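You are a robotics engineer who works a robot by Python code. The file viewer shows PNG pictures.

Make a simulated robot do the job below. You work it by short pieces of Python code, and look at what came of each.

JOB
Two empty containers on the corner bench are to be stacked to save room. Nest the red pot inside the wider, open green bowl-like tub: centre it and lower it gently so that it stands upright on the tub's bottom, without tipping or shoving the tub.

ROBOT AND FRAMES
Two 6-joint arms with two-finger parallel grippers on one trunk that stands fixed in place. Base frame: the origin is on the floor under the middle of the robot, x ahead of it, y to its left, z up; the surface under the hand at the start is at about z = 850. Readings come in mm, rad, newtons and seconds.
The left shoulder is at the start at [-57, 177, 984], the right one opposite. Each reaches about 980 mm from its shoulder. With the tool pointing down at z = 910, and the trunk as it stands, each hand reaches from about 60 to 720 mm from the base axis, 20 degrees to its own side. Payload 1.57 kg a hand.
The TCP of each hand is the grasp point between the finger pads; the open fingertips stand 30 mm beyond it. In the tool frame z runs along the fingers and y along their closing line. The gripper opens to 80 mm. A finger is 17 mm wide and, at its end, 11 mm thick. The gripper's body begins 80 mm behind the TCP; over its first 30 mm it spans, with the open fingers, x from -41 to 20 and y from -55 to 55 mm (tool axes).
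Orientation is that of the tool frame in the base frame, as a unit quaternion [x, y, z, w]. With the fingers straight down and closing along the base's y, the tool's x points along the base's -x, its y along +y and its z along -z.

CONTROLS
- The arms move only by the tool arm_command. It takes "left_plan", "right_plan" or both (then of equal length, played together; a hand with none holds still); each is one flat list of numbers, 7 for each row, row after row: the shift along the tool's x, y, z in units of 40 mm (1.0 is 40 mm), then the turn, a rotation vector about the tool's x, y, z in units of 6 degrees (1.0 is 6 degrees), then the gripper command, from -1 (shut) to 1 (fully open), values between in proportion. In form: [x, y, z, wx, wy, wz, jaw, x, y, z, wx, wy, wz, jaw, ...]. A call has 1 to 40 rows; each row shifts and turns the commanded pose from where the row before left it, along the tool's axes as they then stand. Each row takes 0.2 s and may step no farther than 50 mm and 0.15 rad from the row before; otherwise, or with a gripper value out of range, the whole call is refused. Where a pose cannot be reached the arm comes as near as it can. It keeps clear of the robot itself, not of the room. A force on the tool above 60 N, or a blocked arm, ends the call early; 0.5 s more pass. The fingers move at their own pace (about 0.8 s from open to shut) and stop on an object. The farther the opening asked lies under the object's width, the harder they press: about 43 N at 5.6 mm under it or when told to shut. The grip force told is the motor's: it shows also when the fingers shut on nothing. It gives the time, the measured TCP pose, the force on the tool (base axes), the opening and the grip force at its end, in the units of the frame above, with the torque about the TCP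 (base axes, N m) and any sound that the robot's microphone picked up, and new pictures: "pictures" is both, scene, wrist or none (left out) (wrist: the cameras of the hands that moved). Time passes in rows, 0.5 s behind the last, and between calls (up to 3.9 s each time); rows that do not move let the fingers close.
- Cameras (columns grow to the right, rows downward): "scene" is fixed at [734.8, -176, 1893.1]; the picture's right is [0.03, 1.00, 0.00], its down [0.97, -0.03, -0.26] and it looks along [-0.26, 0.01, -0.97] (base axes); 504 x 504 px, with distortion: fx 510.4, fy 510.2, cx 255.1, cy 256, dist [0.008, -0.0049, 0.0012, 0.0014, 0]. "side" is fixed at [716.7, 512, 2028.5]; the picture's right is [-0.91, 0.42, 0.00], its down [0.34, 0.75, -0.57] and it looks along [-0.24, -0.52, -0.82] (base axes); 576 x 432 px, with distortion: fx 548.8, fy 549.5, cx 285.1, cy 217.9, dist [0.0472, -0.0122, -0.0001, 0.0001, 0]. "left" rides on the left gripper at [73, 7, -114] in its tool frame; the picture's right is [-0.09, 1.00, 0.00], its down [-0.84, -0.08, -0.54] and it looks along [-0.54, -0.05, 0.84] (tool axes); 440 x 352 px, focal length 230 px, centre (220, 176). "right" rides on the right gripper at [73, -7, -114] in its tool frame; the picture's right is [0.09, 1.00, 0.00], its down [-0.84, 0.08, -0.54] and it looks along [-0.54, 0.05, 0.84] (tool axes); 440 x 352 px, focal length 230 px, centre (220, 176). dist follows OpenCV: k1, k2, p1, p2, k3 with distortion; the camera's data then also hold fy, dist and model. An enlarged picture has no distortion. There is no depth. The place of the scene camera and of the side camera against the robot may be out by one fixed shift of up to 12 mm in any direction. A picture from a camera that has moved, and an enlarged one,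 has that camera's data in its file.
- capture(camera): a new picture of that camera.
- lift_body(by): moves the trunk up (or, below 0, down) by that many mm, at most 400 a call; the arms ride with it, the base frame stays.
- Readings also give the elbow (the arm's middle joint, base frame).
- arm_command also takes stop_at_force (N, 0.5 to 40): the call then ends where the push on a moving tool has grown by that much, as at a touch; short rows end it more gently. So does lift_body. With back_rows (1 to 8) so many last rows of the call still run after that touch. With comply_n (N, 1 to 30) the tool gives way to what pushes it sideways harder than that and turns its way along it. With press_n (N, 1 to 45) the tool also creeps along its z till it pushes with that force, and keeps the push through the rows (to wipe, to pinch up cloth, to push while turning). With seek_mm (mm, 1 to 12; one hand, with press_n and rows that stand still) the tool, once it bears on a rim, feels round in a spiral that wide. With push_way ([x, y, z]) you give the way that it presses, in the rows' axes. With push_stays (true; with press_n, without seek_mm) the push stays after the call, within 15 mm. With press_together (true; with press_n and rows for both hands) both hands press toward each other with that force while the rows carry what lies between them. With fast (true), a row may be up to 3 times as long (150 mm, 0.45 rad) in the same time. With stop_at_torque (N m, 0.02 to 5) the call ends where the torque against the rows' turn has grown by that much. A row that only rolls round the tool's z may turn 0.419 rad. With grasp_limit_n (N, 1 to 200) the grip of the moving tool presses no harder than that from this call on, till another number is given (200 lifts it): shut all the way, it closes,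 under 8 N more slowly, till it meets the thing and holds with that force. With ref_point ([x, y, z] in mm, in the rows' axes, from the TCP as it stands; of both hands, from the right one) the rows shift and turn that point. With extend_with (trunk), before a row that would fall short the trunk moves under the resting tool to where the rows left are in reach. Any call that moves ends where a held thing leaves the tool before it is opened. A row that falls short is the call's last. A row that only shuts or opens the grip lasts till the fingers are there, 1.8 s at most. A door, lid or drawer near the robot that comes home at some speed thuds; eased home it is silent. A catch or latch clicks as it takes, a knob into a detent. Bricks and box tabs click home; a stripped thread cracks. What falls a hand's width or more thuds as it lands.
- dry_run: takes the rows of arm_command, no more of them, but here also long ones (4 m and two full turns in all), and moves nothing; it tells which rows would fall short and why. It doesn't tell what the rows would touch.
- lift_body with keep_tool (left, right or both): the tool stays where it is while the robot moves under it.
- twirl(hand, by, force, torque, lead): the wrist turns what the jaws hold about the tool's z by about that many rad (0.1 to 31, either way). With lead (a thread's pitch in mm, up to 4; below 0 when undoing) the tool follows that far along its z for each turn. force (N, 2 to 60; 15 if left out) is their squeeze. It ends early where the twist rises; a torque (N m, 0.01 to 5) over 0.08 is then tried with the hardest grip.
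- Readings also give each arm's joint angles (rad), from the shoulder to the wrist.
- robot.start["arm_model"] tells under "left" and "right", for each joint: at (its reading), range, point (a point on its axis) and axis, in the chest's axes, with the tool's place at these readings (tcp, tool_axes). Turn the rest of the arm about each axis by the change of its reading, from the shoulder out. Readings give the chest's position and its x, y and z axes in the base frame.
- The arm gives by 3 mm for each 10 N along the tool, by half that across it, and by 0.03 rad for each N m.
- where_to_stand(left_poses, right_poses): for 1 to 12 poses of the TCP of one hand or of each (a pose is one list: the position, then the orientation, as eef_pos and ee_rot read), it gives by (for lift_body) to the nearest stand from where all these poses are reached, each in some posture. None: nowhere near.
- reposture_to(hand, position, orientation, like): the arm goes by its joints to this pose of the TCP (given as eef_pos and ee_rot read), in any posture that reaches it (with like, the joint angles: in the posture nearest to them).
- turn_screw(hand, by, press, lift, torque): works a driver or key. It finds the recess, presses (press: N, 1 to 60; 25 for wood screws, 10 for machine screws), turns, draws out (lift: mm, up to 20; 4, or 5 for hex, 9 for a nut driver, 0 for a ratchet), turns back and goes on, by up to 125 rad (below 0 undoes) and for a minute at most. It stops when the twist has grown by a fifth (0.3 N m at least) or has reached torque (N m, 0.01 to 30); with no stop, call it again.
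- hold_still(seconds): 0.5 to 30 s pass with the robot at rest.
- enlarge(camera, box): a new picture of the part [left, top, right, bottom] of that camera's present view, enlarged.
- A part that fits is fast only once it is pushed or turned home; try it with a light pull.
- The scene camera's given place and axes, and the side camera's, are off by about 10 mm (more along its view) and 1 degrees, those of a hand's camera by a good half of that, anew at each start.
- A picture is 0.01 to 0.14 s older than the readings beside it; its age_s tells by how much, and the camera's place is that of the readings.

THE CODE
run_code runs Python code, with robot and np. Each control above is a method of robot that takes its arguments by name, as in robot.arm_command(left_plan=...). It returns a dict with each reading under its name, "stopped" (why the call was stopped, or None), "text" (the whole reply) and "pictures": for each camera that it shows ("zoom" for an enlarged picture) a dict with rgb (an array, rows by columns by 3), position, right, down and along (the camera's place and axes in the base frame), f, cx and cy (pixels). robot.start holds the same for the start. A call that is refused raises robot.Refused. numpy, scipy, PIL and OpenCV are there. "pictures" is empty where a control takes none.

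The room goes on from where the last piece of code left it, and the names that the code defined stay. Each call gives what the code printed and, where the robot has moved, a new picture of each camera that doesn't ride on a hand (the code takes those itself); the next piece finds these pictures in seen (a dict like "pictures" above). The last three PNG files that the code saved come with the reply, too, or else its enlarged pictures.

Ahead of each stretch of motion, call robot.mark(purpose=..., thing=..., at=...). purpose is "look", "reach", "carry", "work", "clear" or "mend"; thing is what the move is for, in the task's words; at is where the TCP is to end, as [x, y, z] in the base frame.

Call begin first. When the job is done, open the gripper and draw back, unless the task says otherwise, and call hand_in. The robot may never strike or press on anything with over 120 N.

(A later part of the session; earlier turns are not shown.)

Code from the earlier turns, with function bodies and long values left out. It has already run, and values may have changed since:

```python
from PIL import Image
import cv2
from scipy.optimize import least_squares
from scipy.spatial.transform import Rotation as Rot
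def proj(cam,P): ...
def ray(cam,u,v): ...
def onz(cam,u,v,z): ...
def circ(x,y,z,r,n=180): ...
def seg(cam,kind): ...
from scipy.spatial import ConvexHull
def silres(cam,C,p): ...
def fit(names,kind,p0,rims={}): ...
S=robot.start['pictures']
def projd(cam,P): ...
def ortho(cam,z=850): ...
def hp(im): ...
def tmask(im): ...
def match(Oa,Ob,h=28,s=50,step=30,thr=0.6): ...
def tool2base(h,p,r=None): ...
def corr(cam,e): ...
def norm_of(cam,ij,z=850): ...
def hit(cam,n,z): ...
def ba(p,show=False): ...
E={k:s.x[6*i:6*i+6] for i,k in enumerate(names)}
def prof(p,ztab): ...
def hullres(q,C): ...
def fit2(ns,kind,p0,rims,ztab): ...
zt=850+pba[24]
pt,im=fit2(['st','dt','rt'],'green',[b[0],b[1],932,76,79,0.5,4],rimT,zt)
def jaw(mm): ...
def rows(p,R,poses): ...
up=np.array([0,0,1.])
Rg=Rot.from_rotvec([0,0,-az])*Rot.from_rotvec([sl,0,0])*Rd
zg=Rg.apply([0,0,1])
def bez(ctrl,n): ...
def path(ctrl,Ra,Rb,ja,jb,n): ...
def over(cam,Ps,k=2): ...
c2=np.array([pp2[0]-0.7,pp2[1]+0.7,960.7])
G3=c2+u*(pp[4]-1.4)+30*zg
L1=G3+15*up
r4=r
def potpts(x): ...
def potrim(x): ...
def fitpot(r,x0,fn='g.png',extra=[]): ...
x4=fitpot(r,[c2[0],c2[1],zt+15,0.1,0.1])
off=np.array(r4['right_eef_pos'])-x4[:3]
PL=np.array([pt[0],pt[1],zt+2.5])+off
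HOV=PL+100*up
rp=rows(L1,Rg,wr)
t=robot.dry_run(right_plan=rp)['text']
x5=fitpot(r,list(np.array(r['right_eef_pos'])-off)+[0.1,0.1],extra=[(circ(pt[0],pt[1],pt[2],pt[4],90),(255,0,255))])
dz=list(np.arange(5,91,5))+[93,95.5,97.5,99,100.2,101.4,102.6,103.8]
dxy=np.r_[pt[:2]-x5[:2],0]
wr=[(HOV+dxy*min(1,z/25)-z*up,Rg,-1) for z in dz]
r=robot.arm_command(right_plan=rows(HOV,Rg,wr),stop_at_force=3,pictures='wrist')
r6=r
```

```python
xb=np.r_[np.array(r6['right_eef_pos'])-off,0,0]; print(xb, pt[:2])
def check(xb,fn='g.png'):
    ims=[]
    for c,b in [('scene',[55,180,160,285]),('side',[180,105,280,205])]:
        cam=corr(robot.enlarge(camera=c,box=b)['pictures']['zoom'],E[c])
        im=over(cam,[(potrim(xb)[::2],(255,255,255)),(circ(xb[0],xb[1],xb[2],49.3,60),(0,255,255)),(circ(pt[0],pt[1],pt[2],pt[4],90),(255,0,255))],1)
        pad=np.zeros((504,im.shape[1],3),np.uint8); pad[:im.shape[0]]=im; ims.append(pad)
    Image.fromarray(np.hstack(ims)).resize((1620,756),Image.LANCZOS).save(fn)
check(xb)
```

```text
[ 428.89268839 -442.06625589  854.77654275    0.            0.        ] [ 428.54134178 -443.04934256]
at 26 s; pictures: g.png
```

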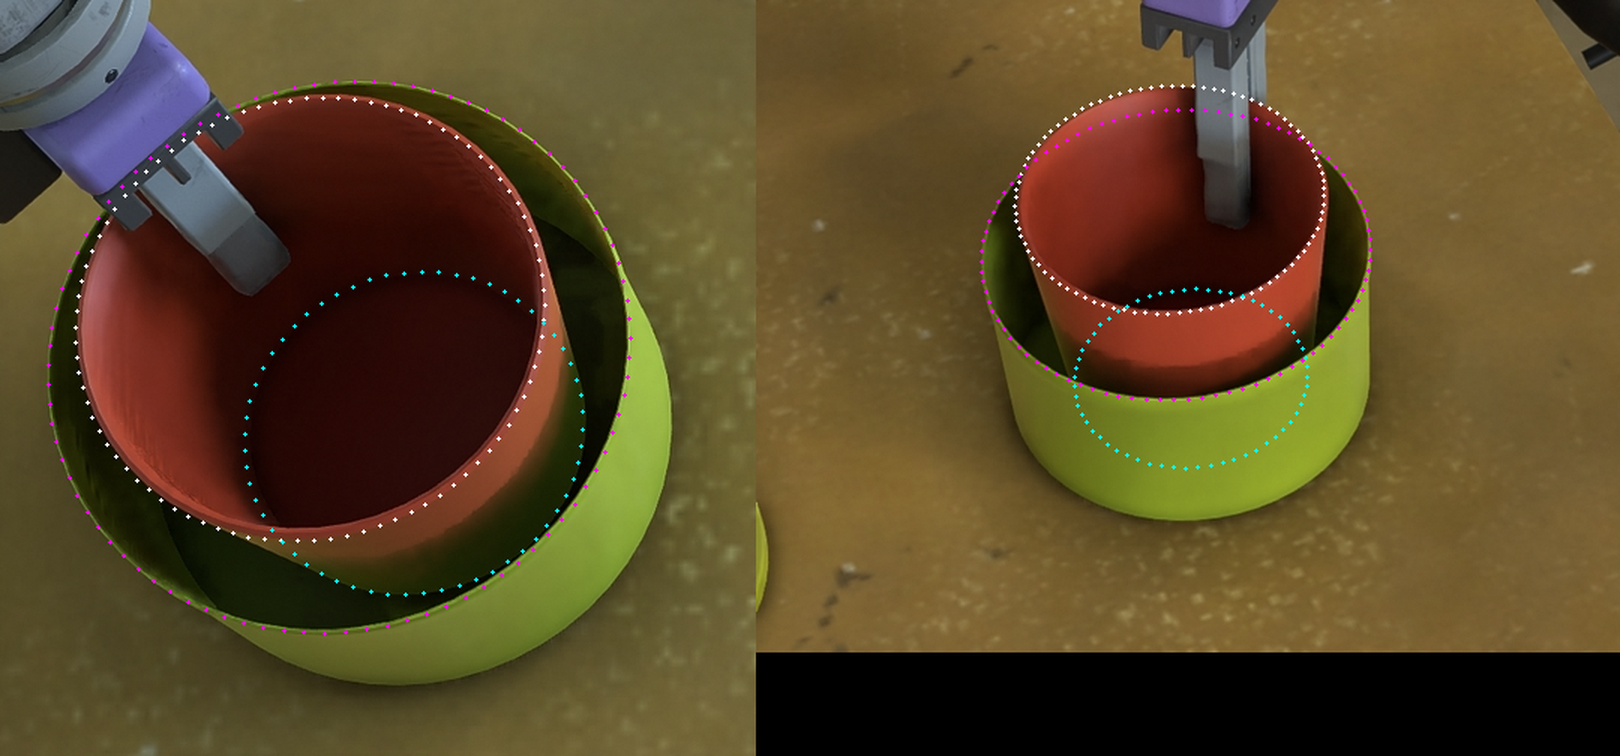

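```python
pc=np.array(r6['right_eef_pos']); END=pc-170*zg
wr=[(pc,Rg,jaw(12.5))]*3
for w in path([pc,END],Rg,Rg,0,0,13):
    s_=np.linalg.norm(w[0]-pc); wr.append((w[0],Rg,jaw(12.5) if s_<70 else 1.0))
rp=rows(pc,Rg,wr); t=robot.dry_run(right_plan=rp)['text']; print(t)
assert 'every row is in reach' in t
robot.mark(purpose='clear',thing='red pot',at=[float(x) for x in END])
r=robot.arm_command(right_plan=rp,pictures='wrist'); print(r['text'])
check(xb); Image.fromarray(r['pictures']['right']['rgb']).resize((880,704)).save('h.png')
```

```text
every row is in reach
t: 29.8
left_eef_pos: [411.9, 165.7, 1246.6]
left_ee_rot: [0.001, 1.0, -0.001, 0.001]
left_contact_force: [0.2, -0.3, -0.9]
left_moment: [0.02, 0.0, 0.0]
left_opening: 80.1
left_grasp_force: 0.0
left_joint angles: [-0.028, 0.155, 0.0, 0.855, -0.003, 1.421, 0.028]
left_elbow: [43.3, 177.0, 1309.8]
right_eef_pos: [374.5, -494.5, 1103.4]
right_ee_rot: [0.382, 0.923, 0.049, 0.023]
right_contact_force: [0.4, -0.6, -0.2]
right_moment: [-0.02, -0.01, 0.01]
right_opening: 79.5
right_grasp_force: 0.1
right_joint angles: [0.75, 0.237, 0.0, 1.37, 0.213, 1.456, 0.016]
right_elbow: [50.2, -231.4, 1306.2]
right joints allow a turn about the tool's z of: [2.967, -2.967]
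trunk travel left (down, up): [-267.0, 61.0]
chest position: [-87.9, -0.0, 987.7]
chest axes: [[0.9889, 0.0, -0.1487], [0.0, 1.0, 0.0], [0.1487, 0.0, 0.9889]]
at 30 s; pictures: scene, side, g.png, h.png
```

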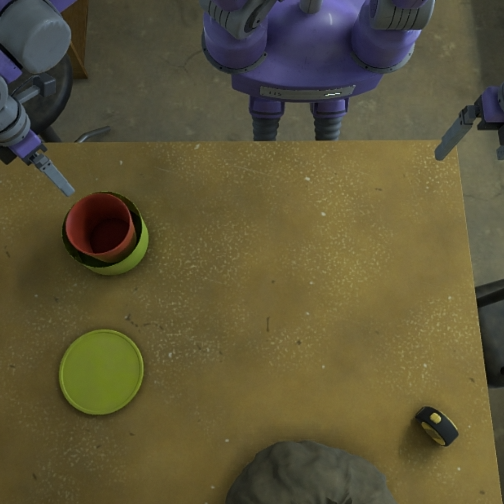

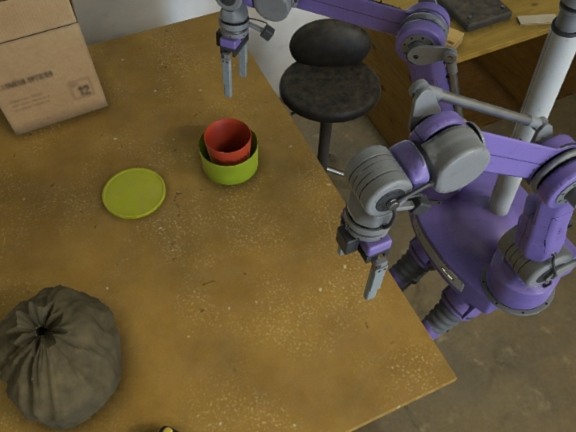

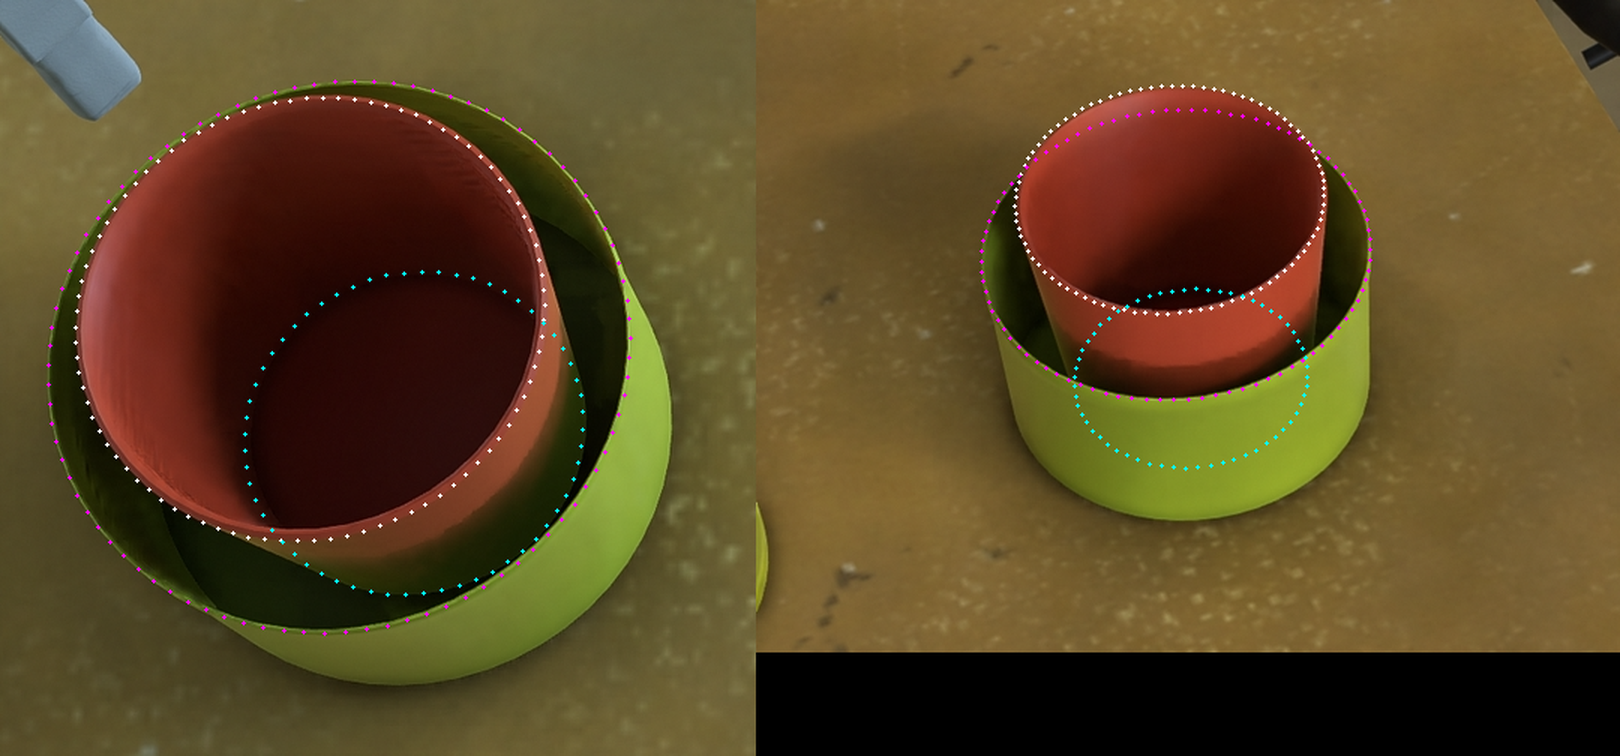

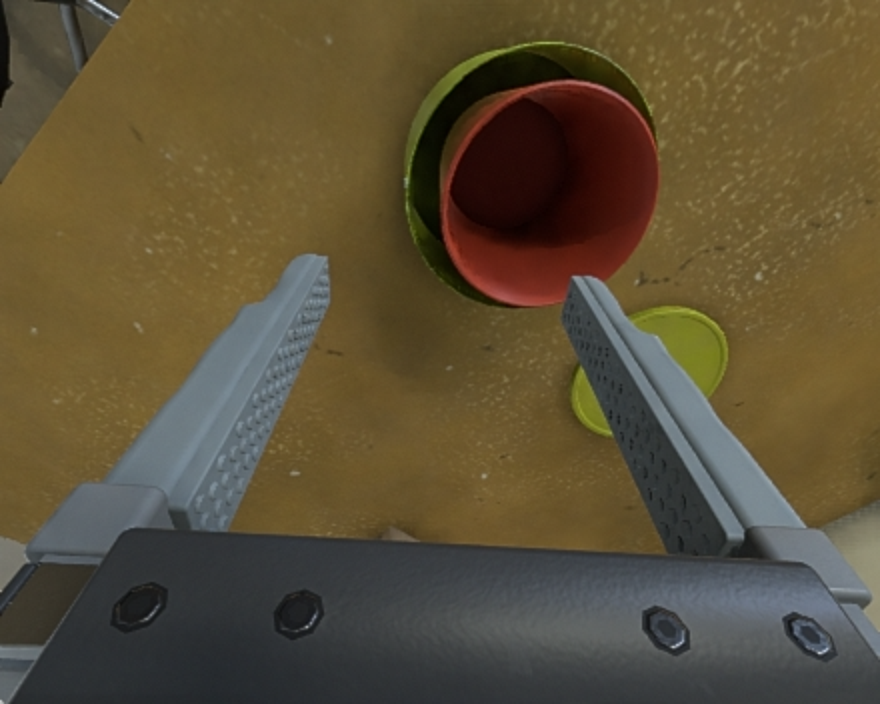

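Request:
hand_in()

```text
Handed in.
```

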